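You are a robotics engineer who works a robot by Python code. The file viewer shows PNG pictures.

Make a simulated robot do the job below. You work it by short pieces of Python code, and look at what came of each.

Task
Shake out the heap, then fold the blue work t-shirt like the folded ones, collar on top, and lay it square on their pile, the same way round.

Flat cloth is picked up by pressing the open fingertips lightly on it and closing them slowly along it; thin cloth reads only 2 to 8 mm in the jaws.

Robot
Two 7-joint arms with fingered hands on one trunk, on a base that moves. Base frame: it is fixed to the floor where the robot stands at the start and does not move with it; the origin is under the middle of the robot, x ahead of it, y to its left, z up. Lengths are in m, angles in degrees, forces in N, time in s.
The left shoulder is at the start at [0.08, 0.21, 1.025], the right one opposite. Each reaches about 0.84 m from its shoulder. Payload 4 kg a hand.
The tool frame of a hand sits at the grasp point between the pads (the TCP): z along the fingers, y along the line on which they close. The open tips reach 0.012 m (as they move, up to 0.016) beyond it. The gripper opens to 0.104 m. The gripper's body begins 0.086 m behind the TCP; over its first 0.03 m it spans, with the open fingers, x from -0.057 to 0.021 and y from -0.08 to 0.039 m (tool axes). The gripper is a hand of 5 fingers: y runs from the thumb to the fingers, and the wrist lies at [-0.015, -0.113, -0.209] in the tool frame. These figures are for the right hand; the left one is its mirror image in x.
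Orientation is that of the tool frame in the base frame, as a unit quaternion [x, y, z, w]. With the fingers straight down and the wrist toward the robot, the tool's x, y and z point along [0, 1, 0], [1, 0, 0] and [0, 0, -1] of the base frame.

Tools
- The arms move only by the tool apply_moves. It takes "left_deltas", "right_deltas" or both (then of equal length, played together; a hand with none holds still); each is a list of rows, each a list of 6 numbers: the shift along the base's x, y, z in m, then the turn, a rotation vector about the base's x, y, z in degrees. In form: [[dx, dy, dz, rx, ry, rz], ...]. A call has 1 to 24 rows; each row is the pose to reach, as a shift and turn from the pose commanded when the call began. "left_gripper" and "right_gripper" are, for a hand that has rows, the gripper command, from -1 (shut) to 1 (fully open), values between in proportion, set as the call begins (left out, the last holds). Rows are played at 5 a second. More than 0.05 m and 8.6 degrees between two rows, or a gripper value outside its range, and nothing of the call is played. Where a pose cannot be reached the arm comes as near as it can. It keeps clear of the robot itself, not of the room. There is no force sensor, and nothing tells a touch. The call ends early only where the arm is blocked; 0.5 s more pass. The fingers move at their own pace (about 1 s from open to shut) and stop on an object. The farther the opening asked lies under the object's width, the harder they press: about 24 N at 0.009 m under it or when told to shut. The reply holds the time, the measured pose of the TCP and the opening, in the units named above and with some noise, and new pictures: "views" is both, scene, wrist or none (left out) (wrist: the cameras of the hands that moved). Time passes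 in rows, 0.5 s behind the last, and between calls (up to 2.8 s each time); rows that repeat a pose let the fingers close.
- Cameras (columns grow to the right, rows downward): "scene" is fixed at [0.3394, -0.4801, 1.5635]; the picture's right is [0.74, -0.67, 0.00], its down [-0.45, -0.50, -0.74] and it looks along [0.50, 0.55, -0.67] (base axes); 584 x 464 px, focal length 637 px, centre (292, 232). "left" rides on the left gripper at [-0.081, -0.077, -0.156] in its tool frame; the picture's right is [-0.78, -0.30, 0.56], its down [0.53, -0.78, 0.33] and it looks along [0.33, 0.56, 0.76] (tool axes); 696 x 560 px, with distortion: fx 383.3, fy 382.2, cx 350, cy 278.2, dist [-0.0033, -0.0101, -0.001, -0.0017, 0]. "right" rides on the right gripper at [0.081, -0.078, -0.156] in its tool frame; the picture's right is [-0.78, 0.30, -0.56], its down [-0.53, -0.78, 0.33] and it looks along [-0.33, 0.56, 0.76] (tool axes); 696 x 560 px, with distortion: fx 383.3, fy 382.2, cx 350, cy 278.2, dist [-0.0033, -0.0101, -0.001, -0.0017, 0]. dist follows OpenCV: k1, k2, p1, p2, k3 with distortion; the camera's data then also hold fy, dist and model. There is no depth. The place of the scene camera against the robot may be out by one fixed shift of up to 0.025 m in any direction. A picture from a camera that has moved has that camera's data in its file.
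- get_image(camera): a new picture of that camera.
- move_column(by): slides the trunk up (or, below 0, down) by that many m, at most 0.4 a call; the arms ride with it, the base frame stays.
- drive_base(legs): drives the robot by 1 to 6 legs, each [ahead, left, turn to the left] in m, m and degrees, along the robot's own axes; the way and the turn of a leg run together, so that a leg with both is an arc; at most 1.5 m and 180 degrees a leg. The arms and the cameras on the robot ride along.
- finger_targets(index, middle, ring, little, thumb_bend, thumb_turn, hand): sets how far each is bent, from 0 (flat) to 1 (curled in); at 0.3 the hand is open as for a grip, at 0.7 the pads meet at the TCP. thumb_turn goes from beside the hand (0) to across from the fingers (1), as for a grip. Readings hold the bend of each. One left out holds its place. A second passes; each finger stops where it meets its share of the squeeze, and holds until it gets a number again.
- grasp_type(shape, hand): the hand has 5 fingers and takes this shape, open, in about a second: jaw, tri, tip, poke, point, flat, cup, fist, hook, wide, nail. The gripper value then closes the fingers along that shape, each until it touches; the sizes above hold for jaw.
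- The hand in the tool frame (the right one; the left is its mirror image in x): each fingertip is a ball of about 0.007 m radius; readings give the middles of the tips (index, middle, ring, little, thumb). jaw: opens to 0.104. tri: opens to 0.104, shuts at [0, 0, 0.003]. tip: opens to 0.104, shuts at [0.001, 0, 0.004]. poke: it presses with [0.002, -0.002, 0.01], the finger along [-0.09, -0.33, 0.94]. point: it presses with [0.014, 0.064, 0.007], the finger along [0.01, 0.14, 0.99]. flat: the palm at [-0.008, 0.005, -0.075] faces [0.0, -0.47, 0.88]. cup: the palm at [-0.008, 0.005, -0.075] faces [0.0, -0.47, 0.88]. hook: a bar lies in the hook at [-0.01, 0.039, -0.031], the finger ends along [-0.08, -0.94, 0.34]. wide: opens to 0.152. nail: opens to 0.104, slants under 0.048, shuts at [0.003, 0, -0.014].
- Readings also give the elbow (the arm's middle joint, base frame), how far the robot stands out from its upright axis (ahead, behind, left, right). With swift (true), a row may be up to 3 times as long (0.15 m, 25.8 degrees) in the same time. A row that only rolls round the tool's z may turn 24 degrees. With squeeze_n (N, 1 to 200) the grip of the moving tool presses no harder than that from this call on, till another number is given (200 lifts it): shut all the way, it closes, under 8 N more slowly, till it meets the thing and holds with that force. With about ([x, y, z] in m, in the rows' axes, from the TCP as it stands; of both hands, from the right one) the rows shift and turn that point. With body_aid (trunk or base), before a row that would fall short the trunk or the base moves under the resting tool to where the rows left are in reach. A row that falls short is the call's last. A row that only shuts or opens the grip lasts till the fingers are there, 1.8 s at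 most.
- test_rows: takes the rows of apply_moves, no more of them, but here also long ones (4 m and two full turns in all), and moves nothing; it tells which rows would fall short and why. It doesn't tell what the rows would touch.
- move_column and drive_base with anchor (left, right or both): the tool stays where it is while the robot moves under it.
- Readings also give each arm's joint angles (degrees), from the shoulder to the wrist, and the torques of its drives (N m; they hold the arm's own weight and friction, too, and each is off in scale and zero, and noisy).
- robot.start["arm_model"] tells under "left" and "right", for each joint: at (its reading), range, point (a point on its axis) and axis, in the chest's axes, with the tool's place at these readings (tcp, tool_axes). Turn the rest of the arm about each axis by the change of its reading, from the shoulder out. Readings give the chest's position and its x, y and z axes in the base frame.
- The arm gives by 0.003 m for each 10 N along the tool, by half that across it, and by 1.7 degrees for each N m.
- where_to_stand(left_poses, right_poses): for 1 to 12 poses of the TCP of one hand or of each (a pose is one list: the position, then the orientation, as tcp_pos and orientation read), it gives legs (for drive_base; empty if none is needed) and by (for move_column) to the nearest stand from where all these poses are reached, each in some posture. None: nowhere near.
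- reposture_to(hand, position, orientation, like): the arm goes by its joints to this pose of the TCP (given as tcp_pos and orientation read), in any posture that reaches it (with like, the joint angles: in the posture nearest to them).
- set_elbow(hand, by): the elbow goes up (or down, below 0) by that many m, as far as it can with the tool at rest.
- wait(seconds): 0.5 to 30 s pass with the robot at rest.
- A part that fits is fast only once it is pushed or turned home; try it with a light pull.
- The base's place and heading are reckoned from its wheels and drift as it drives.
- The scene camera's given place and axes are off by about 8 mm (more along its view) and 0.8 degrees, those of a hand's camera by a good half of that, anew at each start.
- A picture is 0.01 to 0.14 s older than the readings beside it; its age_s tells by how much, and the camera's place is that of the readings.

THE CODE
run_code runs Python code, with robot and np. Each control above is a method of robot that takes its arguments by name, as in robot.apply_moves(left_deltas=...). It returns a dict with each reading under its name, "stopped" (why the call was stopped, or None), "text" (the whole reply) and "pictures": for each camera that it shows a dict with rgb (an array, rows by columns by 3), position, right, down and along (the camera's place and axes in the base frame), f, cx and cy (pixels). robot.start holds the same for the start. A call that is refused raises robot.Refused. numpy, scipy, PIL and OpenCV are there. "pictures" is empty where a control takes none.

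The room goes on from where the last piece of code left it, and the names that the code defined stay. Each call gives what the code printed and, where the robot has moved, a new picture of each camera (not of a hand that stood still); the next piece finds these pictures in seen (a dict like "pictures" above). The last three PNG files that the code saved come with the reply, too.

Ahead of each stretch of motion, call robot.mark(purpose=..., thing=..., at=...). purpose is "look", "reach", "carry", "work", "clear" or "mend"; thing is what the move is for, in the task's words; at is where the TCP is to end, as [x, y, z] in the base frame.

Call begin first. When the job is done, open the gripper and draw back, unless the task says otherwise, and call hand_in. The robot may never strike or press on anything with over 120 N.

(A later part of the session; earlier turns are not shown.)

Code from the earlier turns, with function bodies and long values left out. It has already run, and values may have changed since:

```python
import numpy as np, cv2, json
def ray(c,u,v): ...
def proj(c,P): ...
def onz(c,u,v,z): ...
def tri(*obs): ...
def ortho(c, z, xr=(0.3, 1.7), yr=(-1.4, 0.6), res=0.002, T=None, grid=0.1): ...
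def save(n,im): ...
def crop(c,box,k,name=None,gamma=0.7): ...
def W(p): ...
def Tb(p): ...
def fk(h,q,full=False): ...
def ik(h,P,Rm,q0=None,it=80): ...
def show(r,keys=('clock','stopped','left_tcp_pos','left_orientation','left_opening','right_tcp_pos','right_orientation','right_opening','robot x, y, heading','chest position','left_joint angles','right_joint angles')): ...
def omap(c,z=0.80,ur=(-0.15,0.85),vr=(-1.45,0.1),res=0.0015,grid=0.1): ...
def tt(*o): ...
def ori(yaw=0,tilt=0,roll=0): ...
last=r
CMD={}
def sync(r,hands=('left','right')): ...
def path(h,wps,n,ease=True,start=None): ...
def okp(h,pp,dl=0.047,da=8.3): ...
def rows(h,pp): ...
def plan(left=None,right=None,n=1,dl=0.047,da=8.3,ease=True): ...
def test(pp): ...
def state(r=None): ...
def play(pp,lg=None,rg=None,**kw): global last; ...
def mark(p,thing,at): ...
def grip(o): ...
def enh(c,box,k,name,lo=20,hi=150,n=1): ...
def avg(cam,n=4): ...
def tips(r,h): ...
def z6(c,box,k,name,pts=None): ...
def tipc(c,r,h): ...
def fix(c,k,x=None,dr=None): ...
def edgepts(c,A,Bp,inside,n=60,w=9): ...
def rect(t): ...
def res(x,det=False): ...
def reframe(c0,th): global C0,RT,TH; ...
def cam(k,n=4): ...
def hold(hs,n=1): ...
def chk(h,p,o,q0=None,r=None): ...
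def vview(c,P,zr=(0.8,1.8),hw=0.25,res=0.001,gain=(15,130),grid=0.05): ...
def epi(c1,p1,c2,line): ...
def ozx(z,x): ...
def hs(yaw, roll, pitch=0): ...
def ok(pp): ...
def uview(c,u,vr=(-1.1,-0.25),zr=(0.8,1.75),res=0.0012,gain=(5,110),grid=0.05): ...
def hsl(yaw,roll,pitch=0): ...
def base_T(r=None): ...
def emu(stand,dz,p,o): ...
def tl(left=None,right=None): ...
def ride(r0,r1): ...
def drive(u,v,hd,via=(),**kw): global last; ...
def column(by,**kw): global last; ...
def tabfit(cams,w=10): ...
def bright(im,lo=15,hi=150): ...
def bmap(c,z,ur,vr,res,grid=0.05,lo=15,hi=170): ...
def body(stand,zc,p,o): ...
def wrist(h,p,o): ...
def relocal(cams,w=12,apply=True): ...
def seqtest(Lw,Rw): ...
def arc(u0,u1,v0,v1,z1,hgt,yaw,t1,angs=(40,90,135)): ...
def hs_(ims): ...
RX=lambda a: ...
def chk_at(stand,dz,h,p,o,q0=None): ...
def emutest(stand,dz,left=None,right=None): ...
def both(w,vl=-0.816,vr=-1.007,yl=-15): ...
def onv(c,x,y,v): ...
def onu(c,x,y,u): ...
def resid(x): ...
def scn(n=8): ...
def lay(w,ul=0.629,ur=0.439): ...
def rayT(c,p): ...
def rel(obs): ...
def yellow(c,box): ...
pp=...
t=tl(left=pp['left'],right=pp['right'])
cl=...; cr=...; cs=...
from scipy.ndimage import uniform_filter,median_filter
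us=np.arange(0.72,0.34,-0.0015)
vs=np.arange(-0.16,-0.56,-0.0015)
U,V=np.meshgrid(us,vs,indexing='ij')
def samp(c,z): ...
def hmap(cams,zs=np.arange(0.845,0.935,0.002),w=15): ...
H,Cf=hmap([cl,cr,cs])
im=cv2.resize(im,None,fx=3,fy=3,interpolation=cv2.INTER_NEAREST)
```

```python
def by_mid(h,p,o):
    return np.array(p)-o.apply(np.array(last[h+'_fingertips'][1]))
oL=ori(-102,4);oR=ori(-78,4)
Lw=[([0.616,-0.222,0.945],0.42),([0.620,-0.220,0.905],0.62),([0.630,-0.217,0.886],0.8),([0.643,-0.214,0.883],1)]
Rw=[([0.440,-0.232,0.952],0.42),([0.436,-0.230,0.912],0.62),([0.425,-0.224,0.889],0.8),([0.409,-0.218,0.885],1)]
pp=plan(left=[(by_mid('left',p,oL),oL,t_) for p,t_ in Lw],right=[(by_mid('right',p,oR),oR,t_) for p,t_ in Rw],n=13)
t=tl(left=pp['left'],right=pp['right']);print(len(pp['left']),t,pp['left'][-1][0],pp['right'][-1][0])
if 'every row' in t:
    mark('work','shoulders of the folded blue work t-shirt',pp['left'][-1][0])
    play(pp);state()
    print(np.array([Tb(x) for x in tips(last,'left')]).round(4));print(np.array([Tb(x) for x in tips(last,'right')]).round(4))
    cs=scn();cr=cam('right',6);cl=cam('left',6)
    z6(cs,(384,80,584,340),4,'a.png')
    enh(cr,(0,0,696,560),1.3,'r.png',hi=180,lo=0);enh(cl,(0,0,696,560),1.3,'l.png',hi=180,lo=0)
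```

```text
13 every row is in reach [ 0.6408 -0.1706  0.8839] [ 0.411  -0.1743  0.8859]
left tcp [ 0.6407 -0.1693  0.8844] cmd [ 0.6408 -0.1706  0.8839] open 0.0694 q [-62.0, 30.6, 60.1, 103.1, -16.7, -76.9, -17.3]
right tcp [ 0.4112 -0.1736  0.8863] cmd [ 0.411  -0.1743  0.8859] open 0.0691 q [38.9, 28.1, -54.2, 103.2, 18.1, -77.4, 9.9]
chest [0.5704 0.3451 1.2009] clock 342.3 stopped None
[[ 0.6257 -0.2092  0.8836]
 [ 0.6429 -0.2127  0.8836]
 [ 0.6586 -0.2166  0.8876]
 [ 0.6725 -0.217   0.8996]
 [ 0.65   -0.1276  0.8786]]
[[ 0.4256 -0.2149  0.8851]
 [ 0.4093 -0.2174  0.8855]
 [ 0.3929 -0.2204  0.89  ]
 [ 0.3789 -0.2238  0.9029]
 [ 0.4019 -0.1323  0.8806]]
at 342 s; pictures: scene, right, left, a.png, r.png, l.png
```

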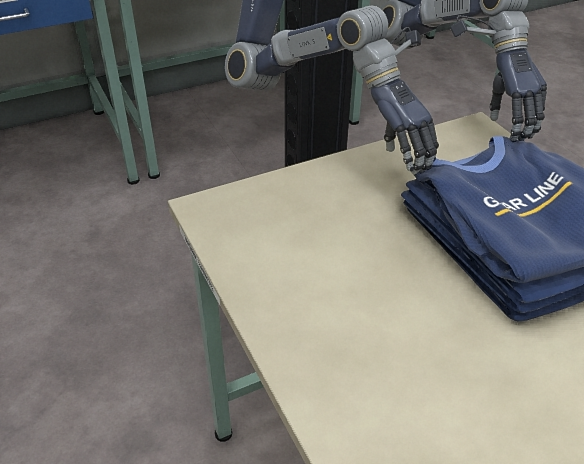

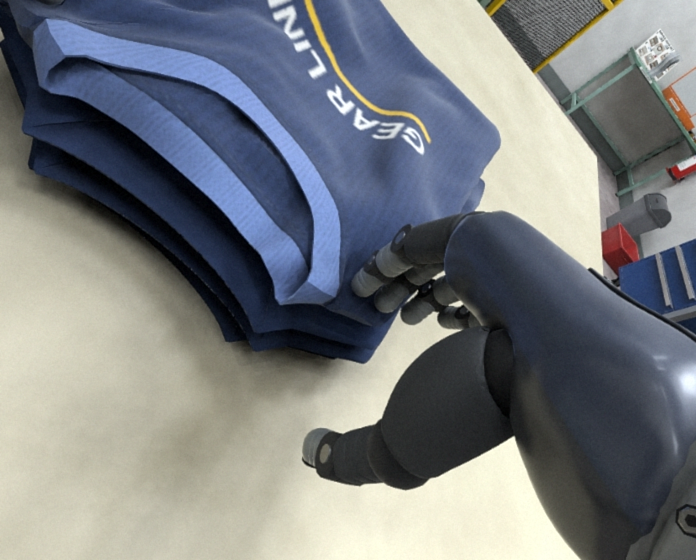

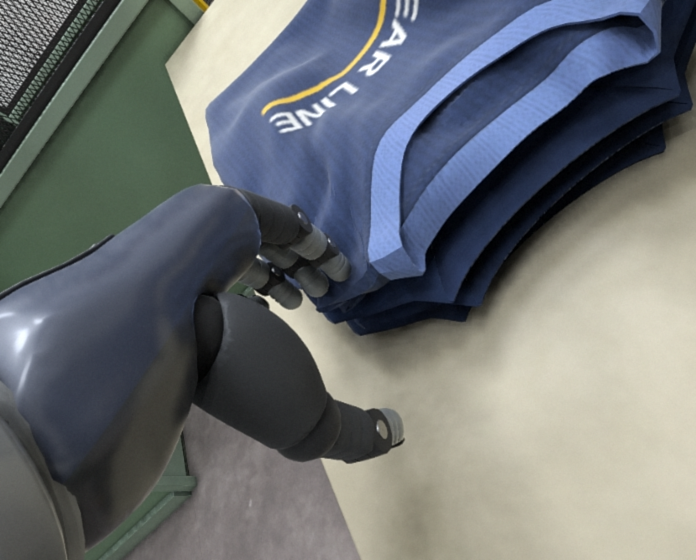

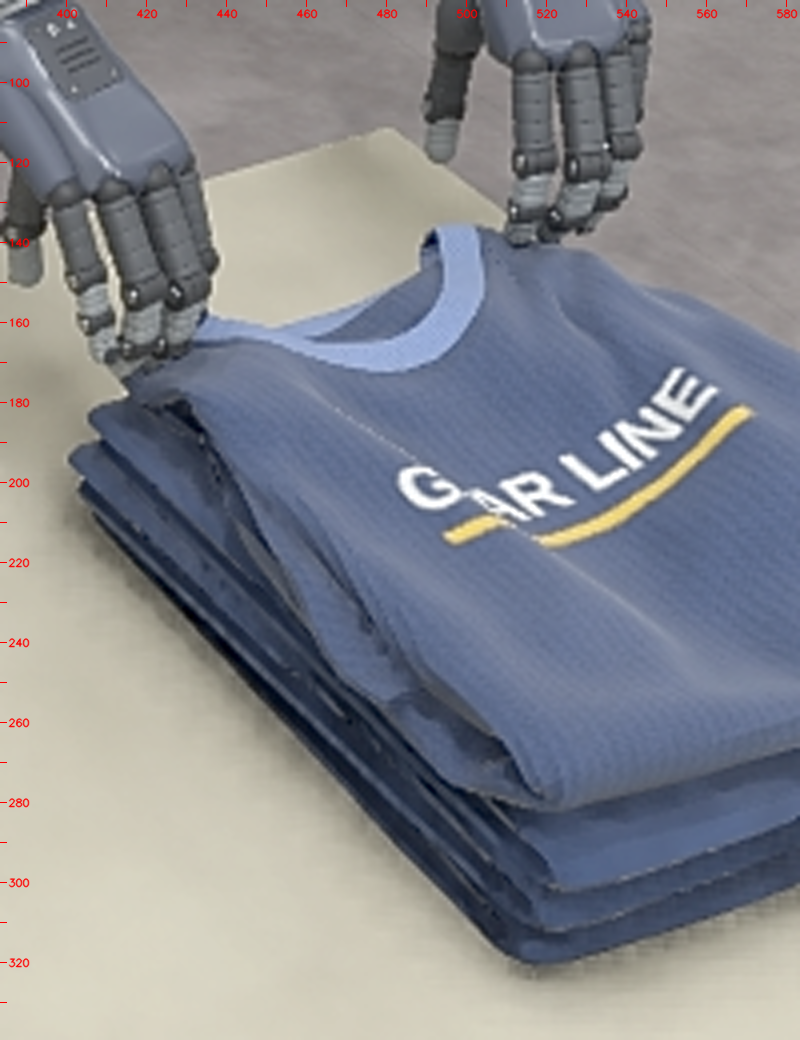

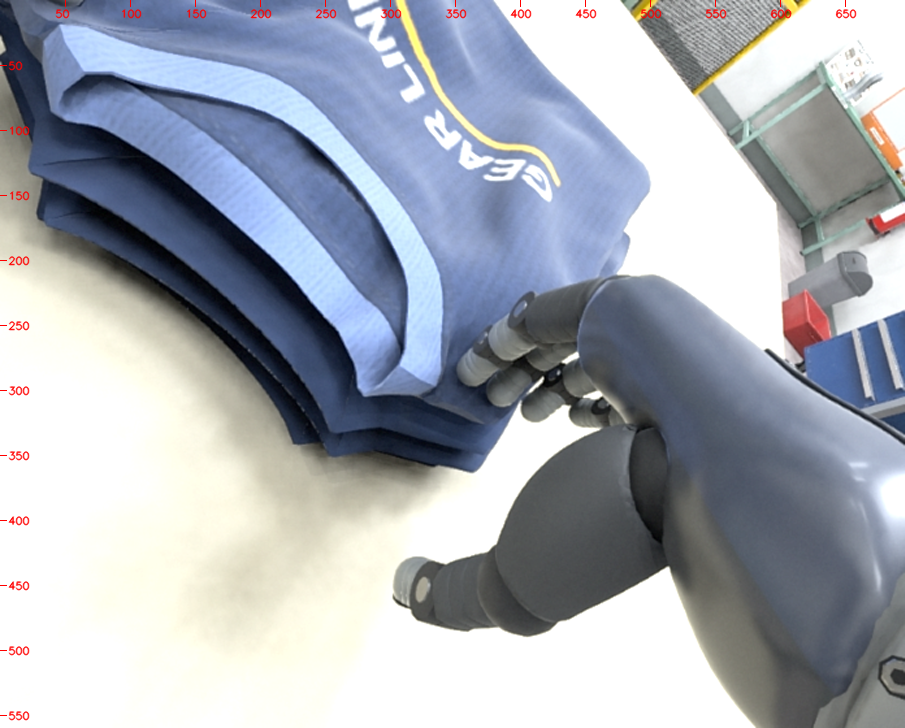

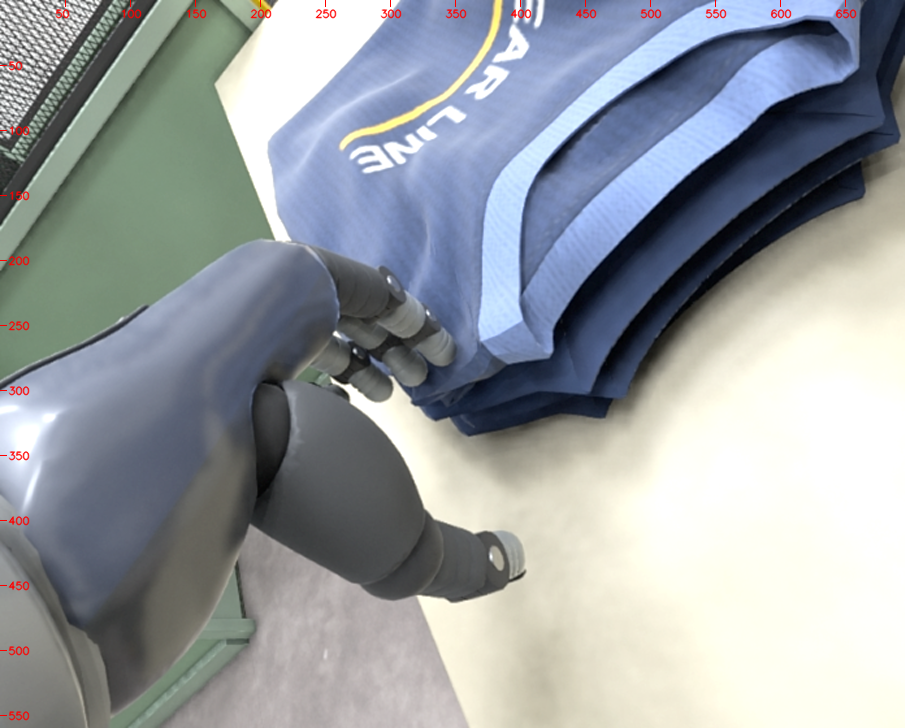

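```python
pl,pr=CMD['left'][0],CMD['right'][0]
pp=plan(left=[(pl+[0.002,0,0.018],oL,0.3),(pl+[0.004,0,0.05],oL,0.55),([0.665,-0.20,1.04],ori(-103,8),1)],right=[(pr+[-0.002,0,0.018],oR,0.3),(pr+[-0.004,0,0.05],oR,0.55),([0.385,-0.20,1.04],ori(-77,8),1)],n=9)
t=tl(left=pp['left'],right=pp['right']);print(len(pp['left']),t)
if 'every row' in t:
    mark('clear','folded blue work t-shirt',[0.665,-0.20,1.04])
    play(pp);state()
    cs=scn();cr=cam('right',8);cl=cam('left',8)
    z6(cs,(384,80,584,340),4,'a.png')
    save('b.png',hs_([z6(cl,(320,40,696,460),1.5,None),z6(cr,(0,40,400,460),1.5,None)]))
    save('m.png',hs_([bmap(c,0.88,(0.33,0.76),(-0.58,-0.14),0.0008,0.05,lo=5,hi=180) for c in (cl,cr)]))
```

```text
9 every row is in reach
left tcp [ 0.6652 -0.1987  1.041 ] cmd [ 0.665 -0.2    1.04 ] open 0.0694 q [-46.4, 55.3, 47.9, 105.5, -27.1, -96.2, -30.3]
right tcp [ 0.3852 -0.1992  1.0402] cmd [ 0.385 -0.2    1.04 ] open 0.0691 q [33.1, 52.0, -41.1, 104.4, 34.3, -93.6, 14.0]
chest [0.5701 0.3443 1.2022] clock 344.5 stopped None
at 345 s; pictures: scene, right, left, a.png, b.png, m.png
```

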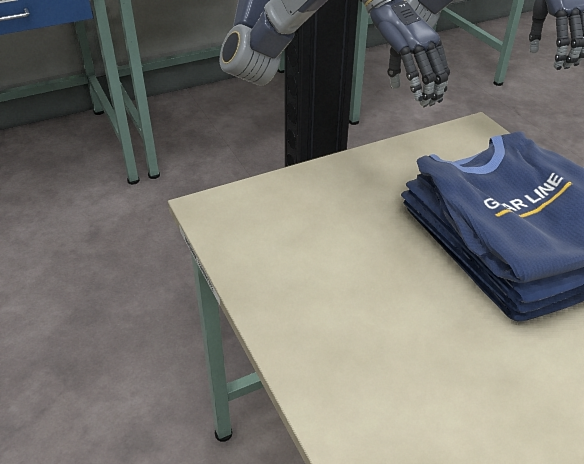

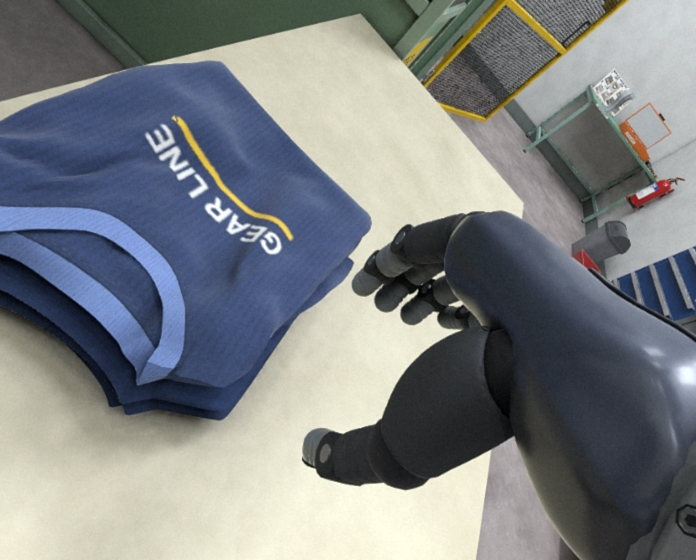

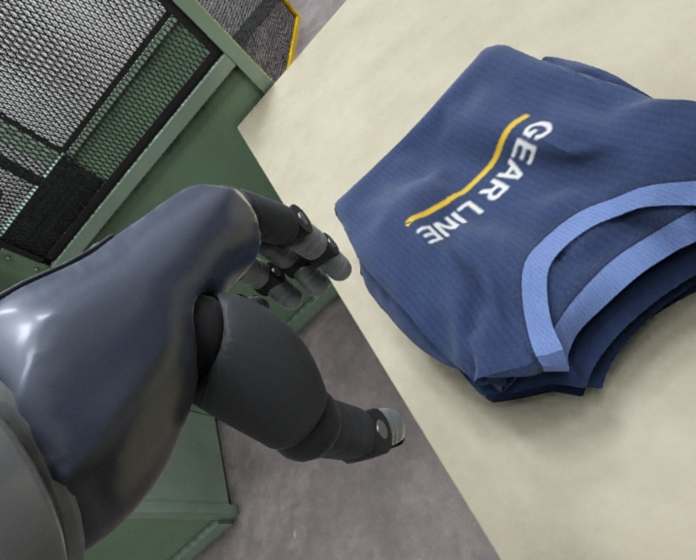

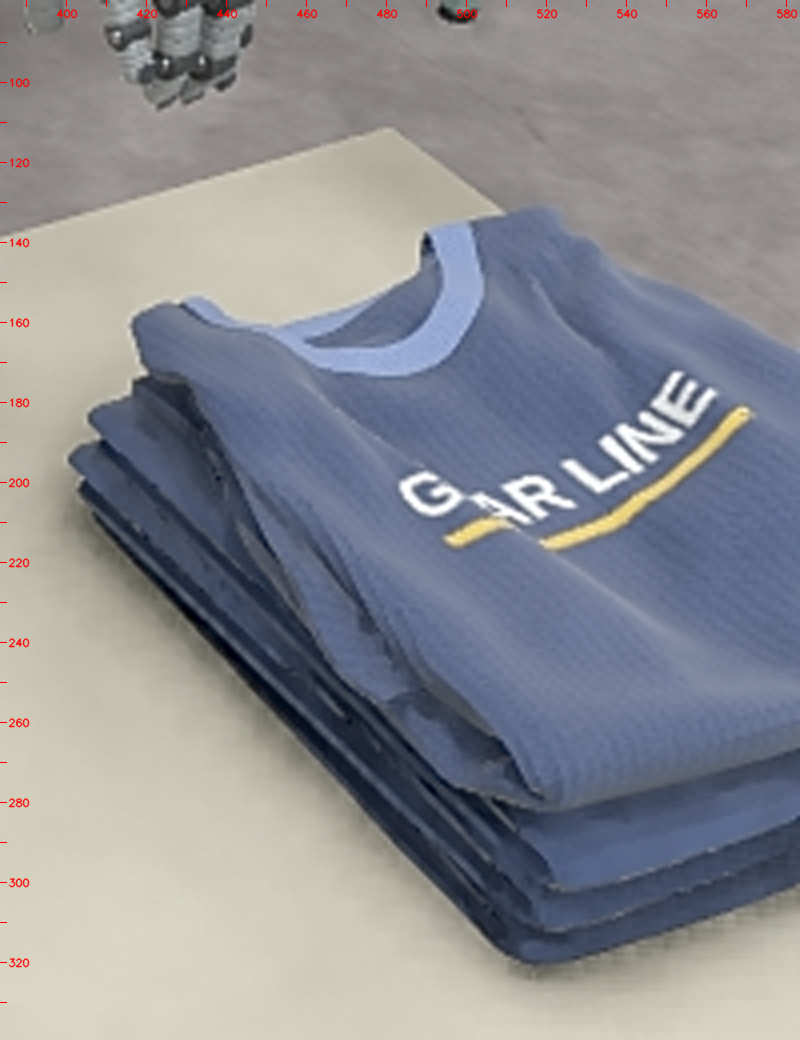

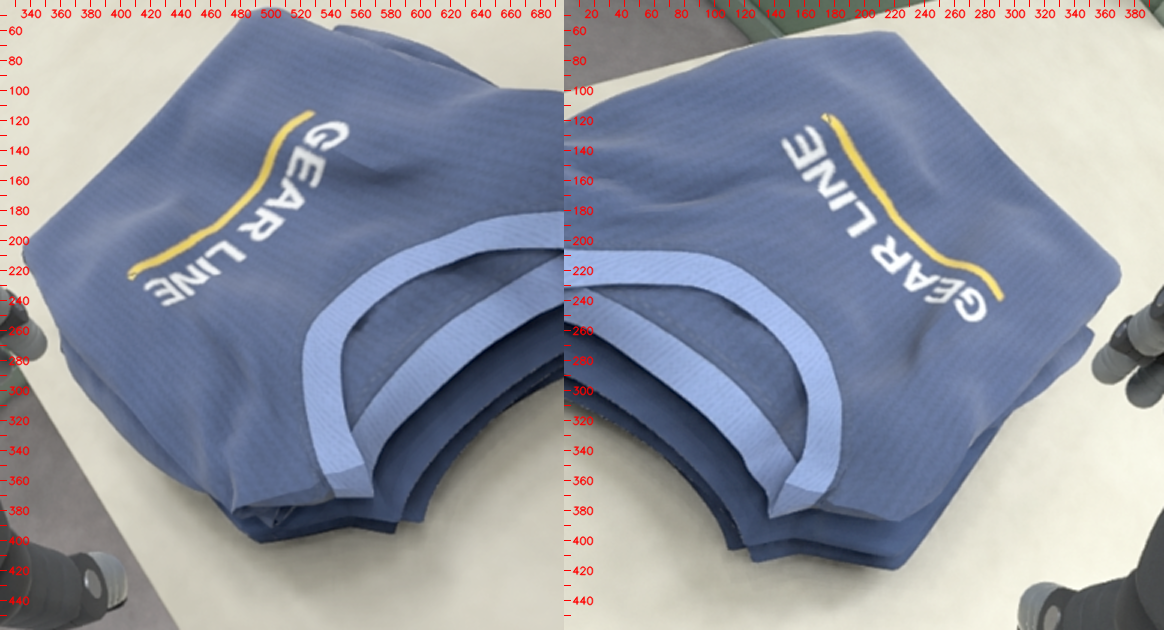

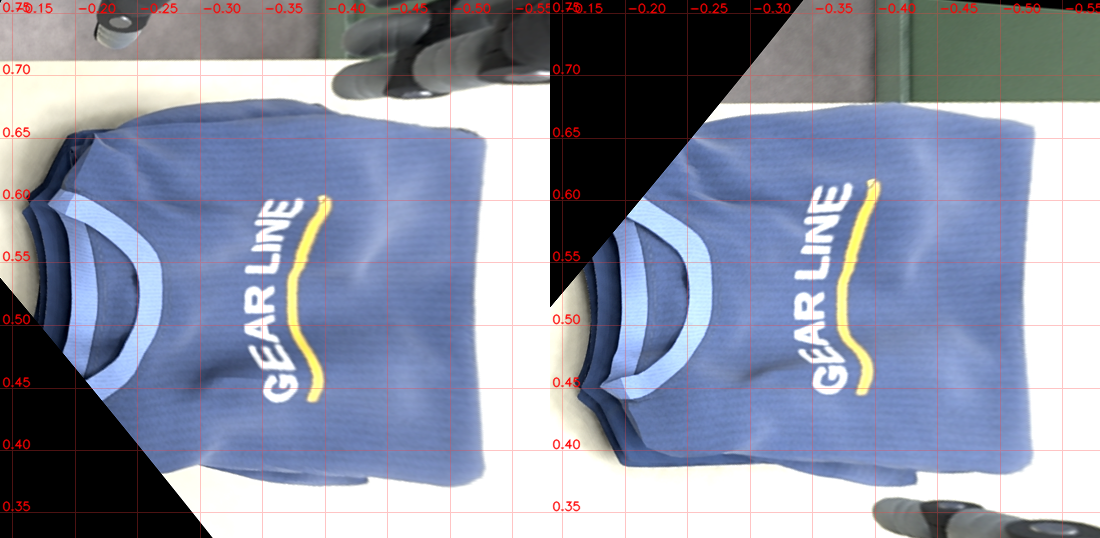

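```python
print('R shoulder',tt((cr,226,385),(cs,417,159)))
print('L shoulder',tt((cl,475,378),(cs,522,131)))
print('collar tips',tt((cl,567,371),(cs,489,138)),tt((cr,138,384),(cs,434,154)))
print('fold corners',tt((cl,497,45),(cr,369,218)),tt((cl,336,207),(cr,218,62)))
print('sleeve R',tt((cl,544,57),(cr,349,257)))
print('print',tt((cl,528,115),(cr,291,239),(cs,494,215)),tt((cl,406,224),(cr,174,117),(cs,571,182)))
for z in (0.86,0.87,0.88): print(z,'sleeve L',[Tb(onz(cl,*p,z)).round(3) for p in ((360,268),(385,312),(420,348))])
print('pile',tt((cr,222,410),(cs,406,183)),Tb(onz(cs,524,301,0.852)).round(3))
# has the pile moved? compare with the scene picture from before the shirt was laid
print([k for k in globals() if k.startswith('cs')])
a=robot.start['pictures']['scene']['rgb'];b=cs['rgb']
save('a.png',hs_([cv2.resize(bright(x[150:340,384:584],10,200),None,fx=3,fy=3,interpolation=cv2.INTER_CUBIC) for x in (a,b)]))
```

```text
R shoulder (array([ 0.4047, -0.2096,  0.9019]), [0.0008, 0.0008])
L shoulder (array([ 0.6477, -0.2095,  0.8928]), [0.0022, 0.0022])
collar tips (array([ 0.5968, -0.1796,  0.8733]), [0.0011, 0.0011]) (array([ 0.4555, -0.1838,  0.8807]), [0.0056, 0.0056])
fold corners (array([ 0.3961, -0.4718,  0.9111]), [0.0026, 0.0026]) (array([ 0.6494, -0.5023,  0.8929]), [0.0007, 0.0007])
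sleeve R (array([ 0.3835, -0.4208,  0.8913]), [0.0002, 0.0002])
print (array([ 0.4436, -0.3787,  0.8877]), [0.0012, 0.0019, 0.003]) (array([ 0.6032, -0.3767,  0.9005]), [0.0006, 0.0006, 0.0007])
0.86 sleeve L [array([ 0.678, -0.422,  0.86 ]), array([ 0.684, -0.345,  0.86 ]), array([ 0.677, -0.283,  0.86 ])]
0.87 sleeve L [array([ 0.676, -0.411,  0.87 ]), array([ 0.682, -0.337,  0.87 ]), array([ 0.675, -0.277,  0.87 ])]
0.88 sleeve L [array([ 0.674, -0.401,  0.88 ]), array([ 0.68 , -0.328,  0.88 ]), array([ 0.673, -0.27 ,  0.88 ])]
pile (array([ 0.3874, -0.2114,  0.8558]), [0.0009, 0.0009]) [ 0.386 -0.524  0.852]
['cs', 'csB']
at 345 s; pictures: a.png
```

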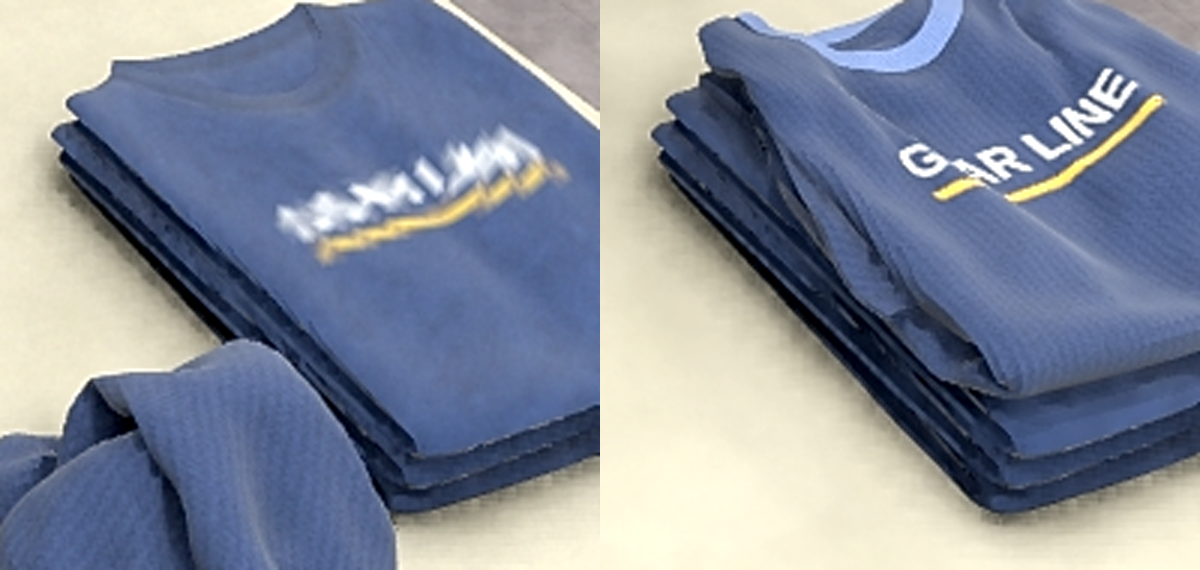

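```python
pp=plan(left=[([0.685,-0.11,1.04],ori(-100,8))],right=[([0.385,-0.11,1.04],ori(-80,8))],n=5)
t=tl(left=pp['left'],right=pp['right']);print(len(pp['left']),t)
if 'every row' in t:
    mark('clear','folded blue work t-shirt',[0.685,-0.11,1.04])
    play(pp,lg=1,rg=1);state()
    cs=scn();z6(cs,(384,80,584,340),4,'a.png')
```

```text
5 every row is in reach
left tcp [ 0.6848 -0.1087  1.0406] cmd [ 0.685 -0.11   1.04 ] open 0.1016 q [-54.2, 48.2, 49.1, 125.4, -29.8, -106.1, -30.5]
right tcp [ 0.3849 -0.1084  1.0404] cmd [ 0.385 -0.11   1.04 ] open 0.1018 q [39.1, 45.2, -43.2, 124.3, 32.8, -105.4, 20.6]
chest [0.5702 0.345  1.202 ] clock 346.6 stopped None
at 347 s; pictures: scene, right, left, a.png
```

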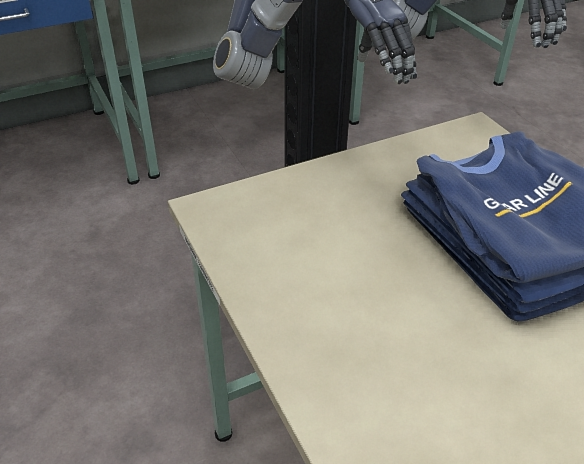

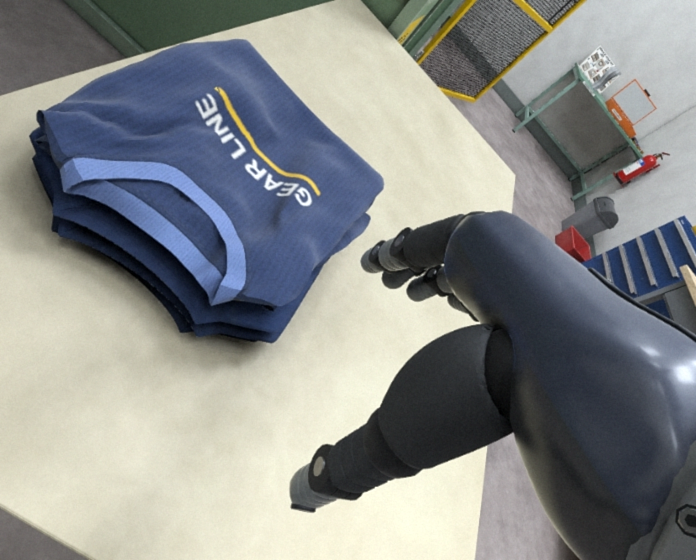

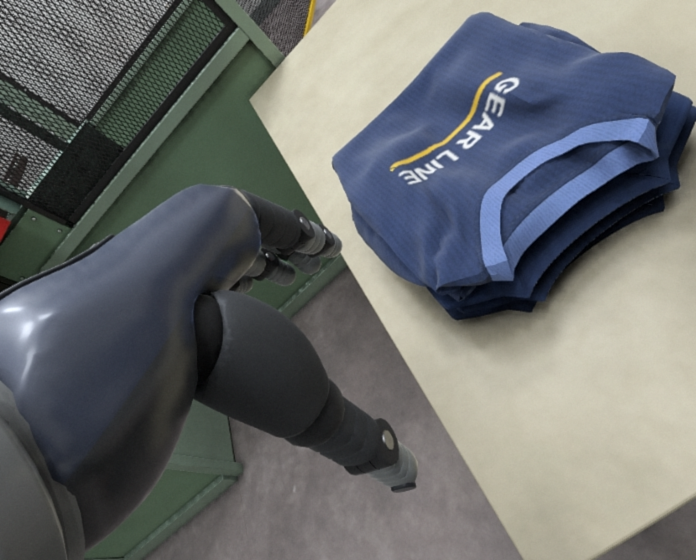

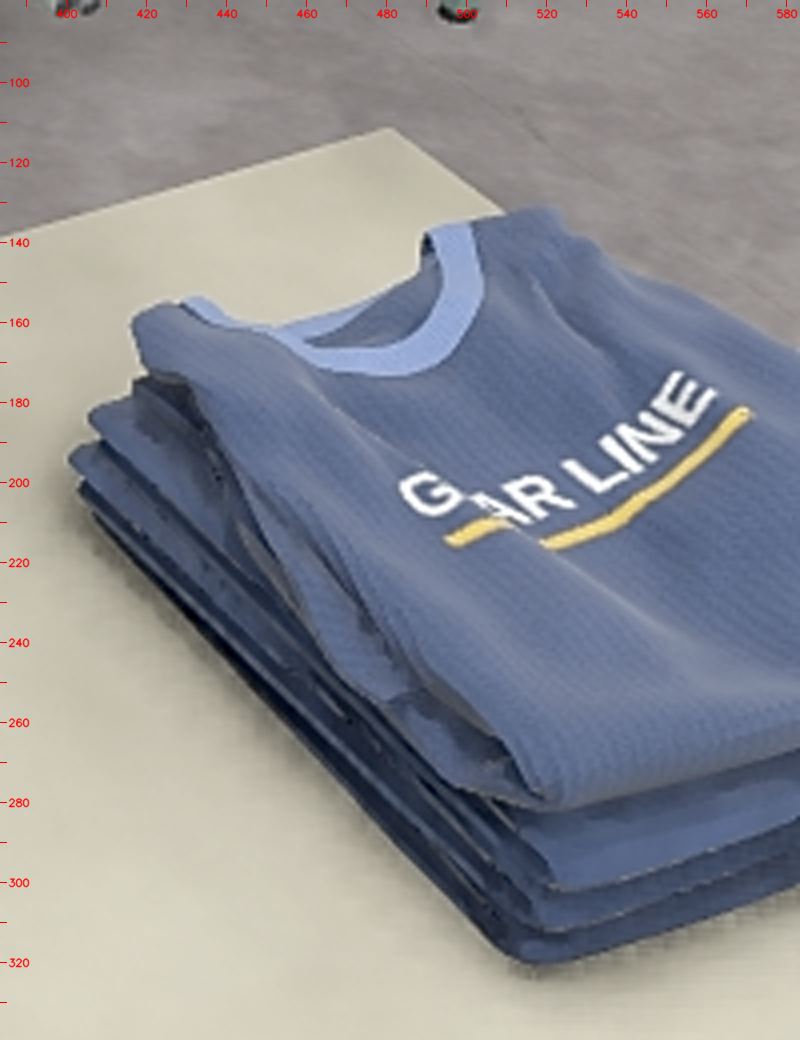

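Request:
hand_in()

```text
Handed in.
```

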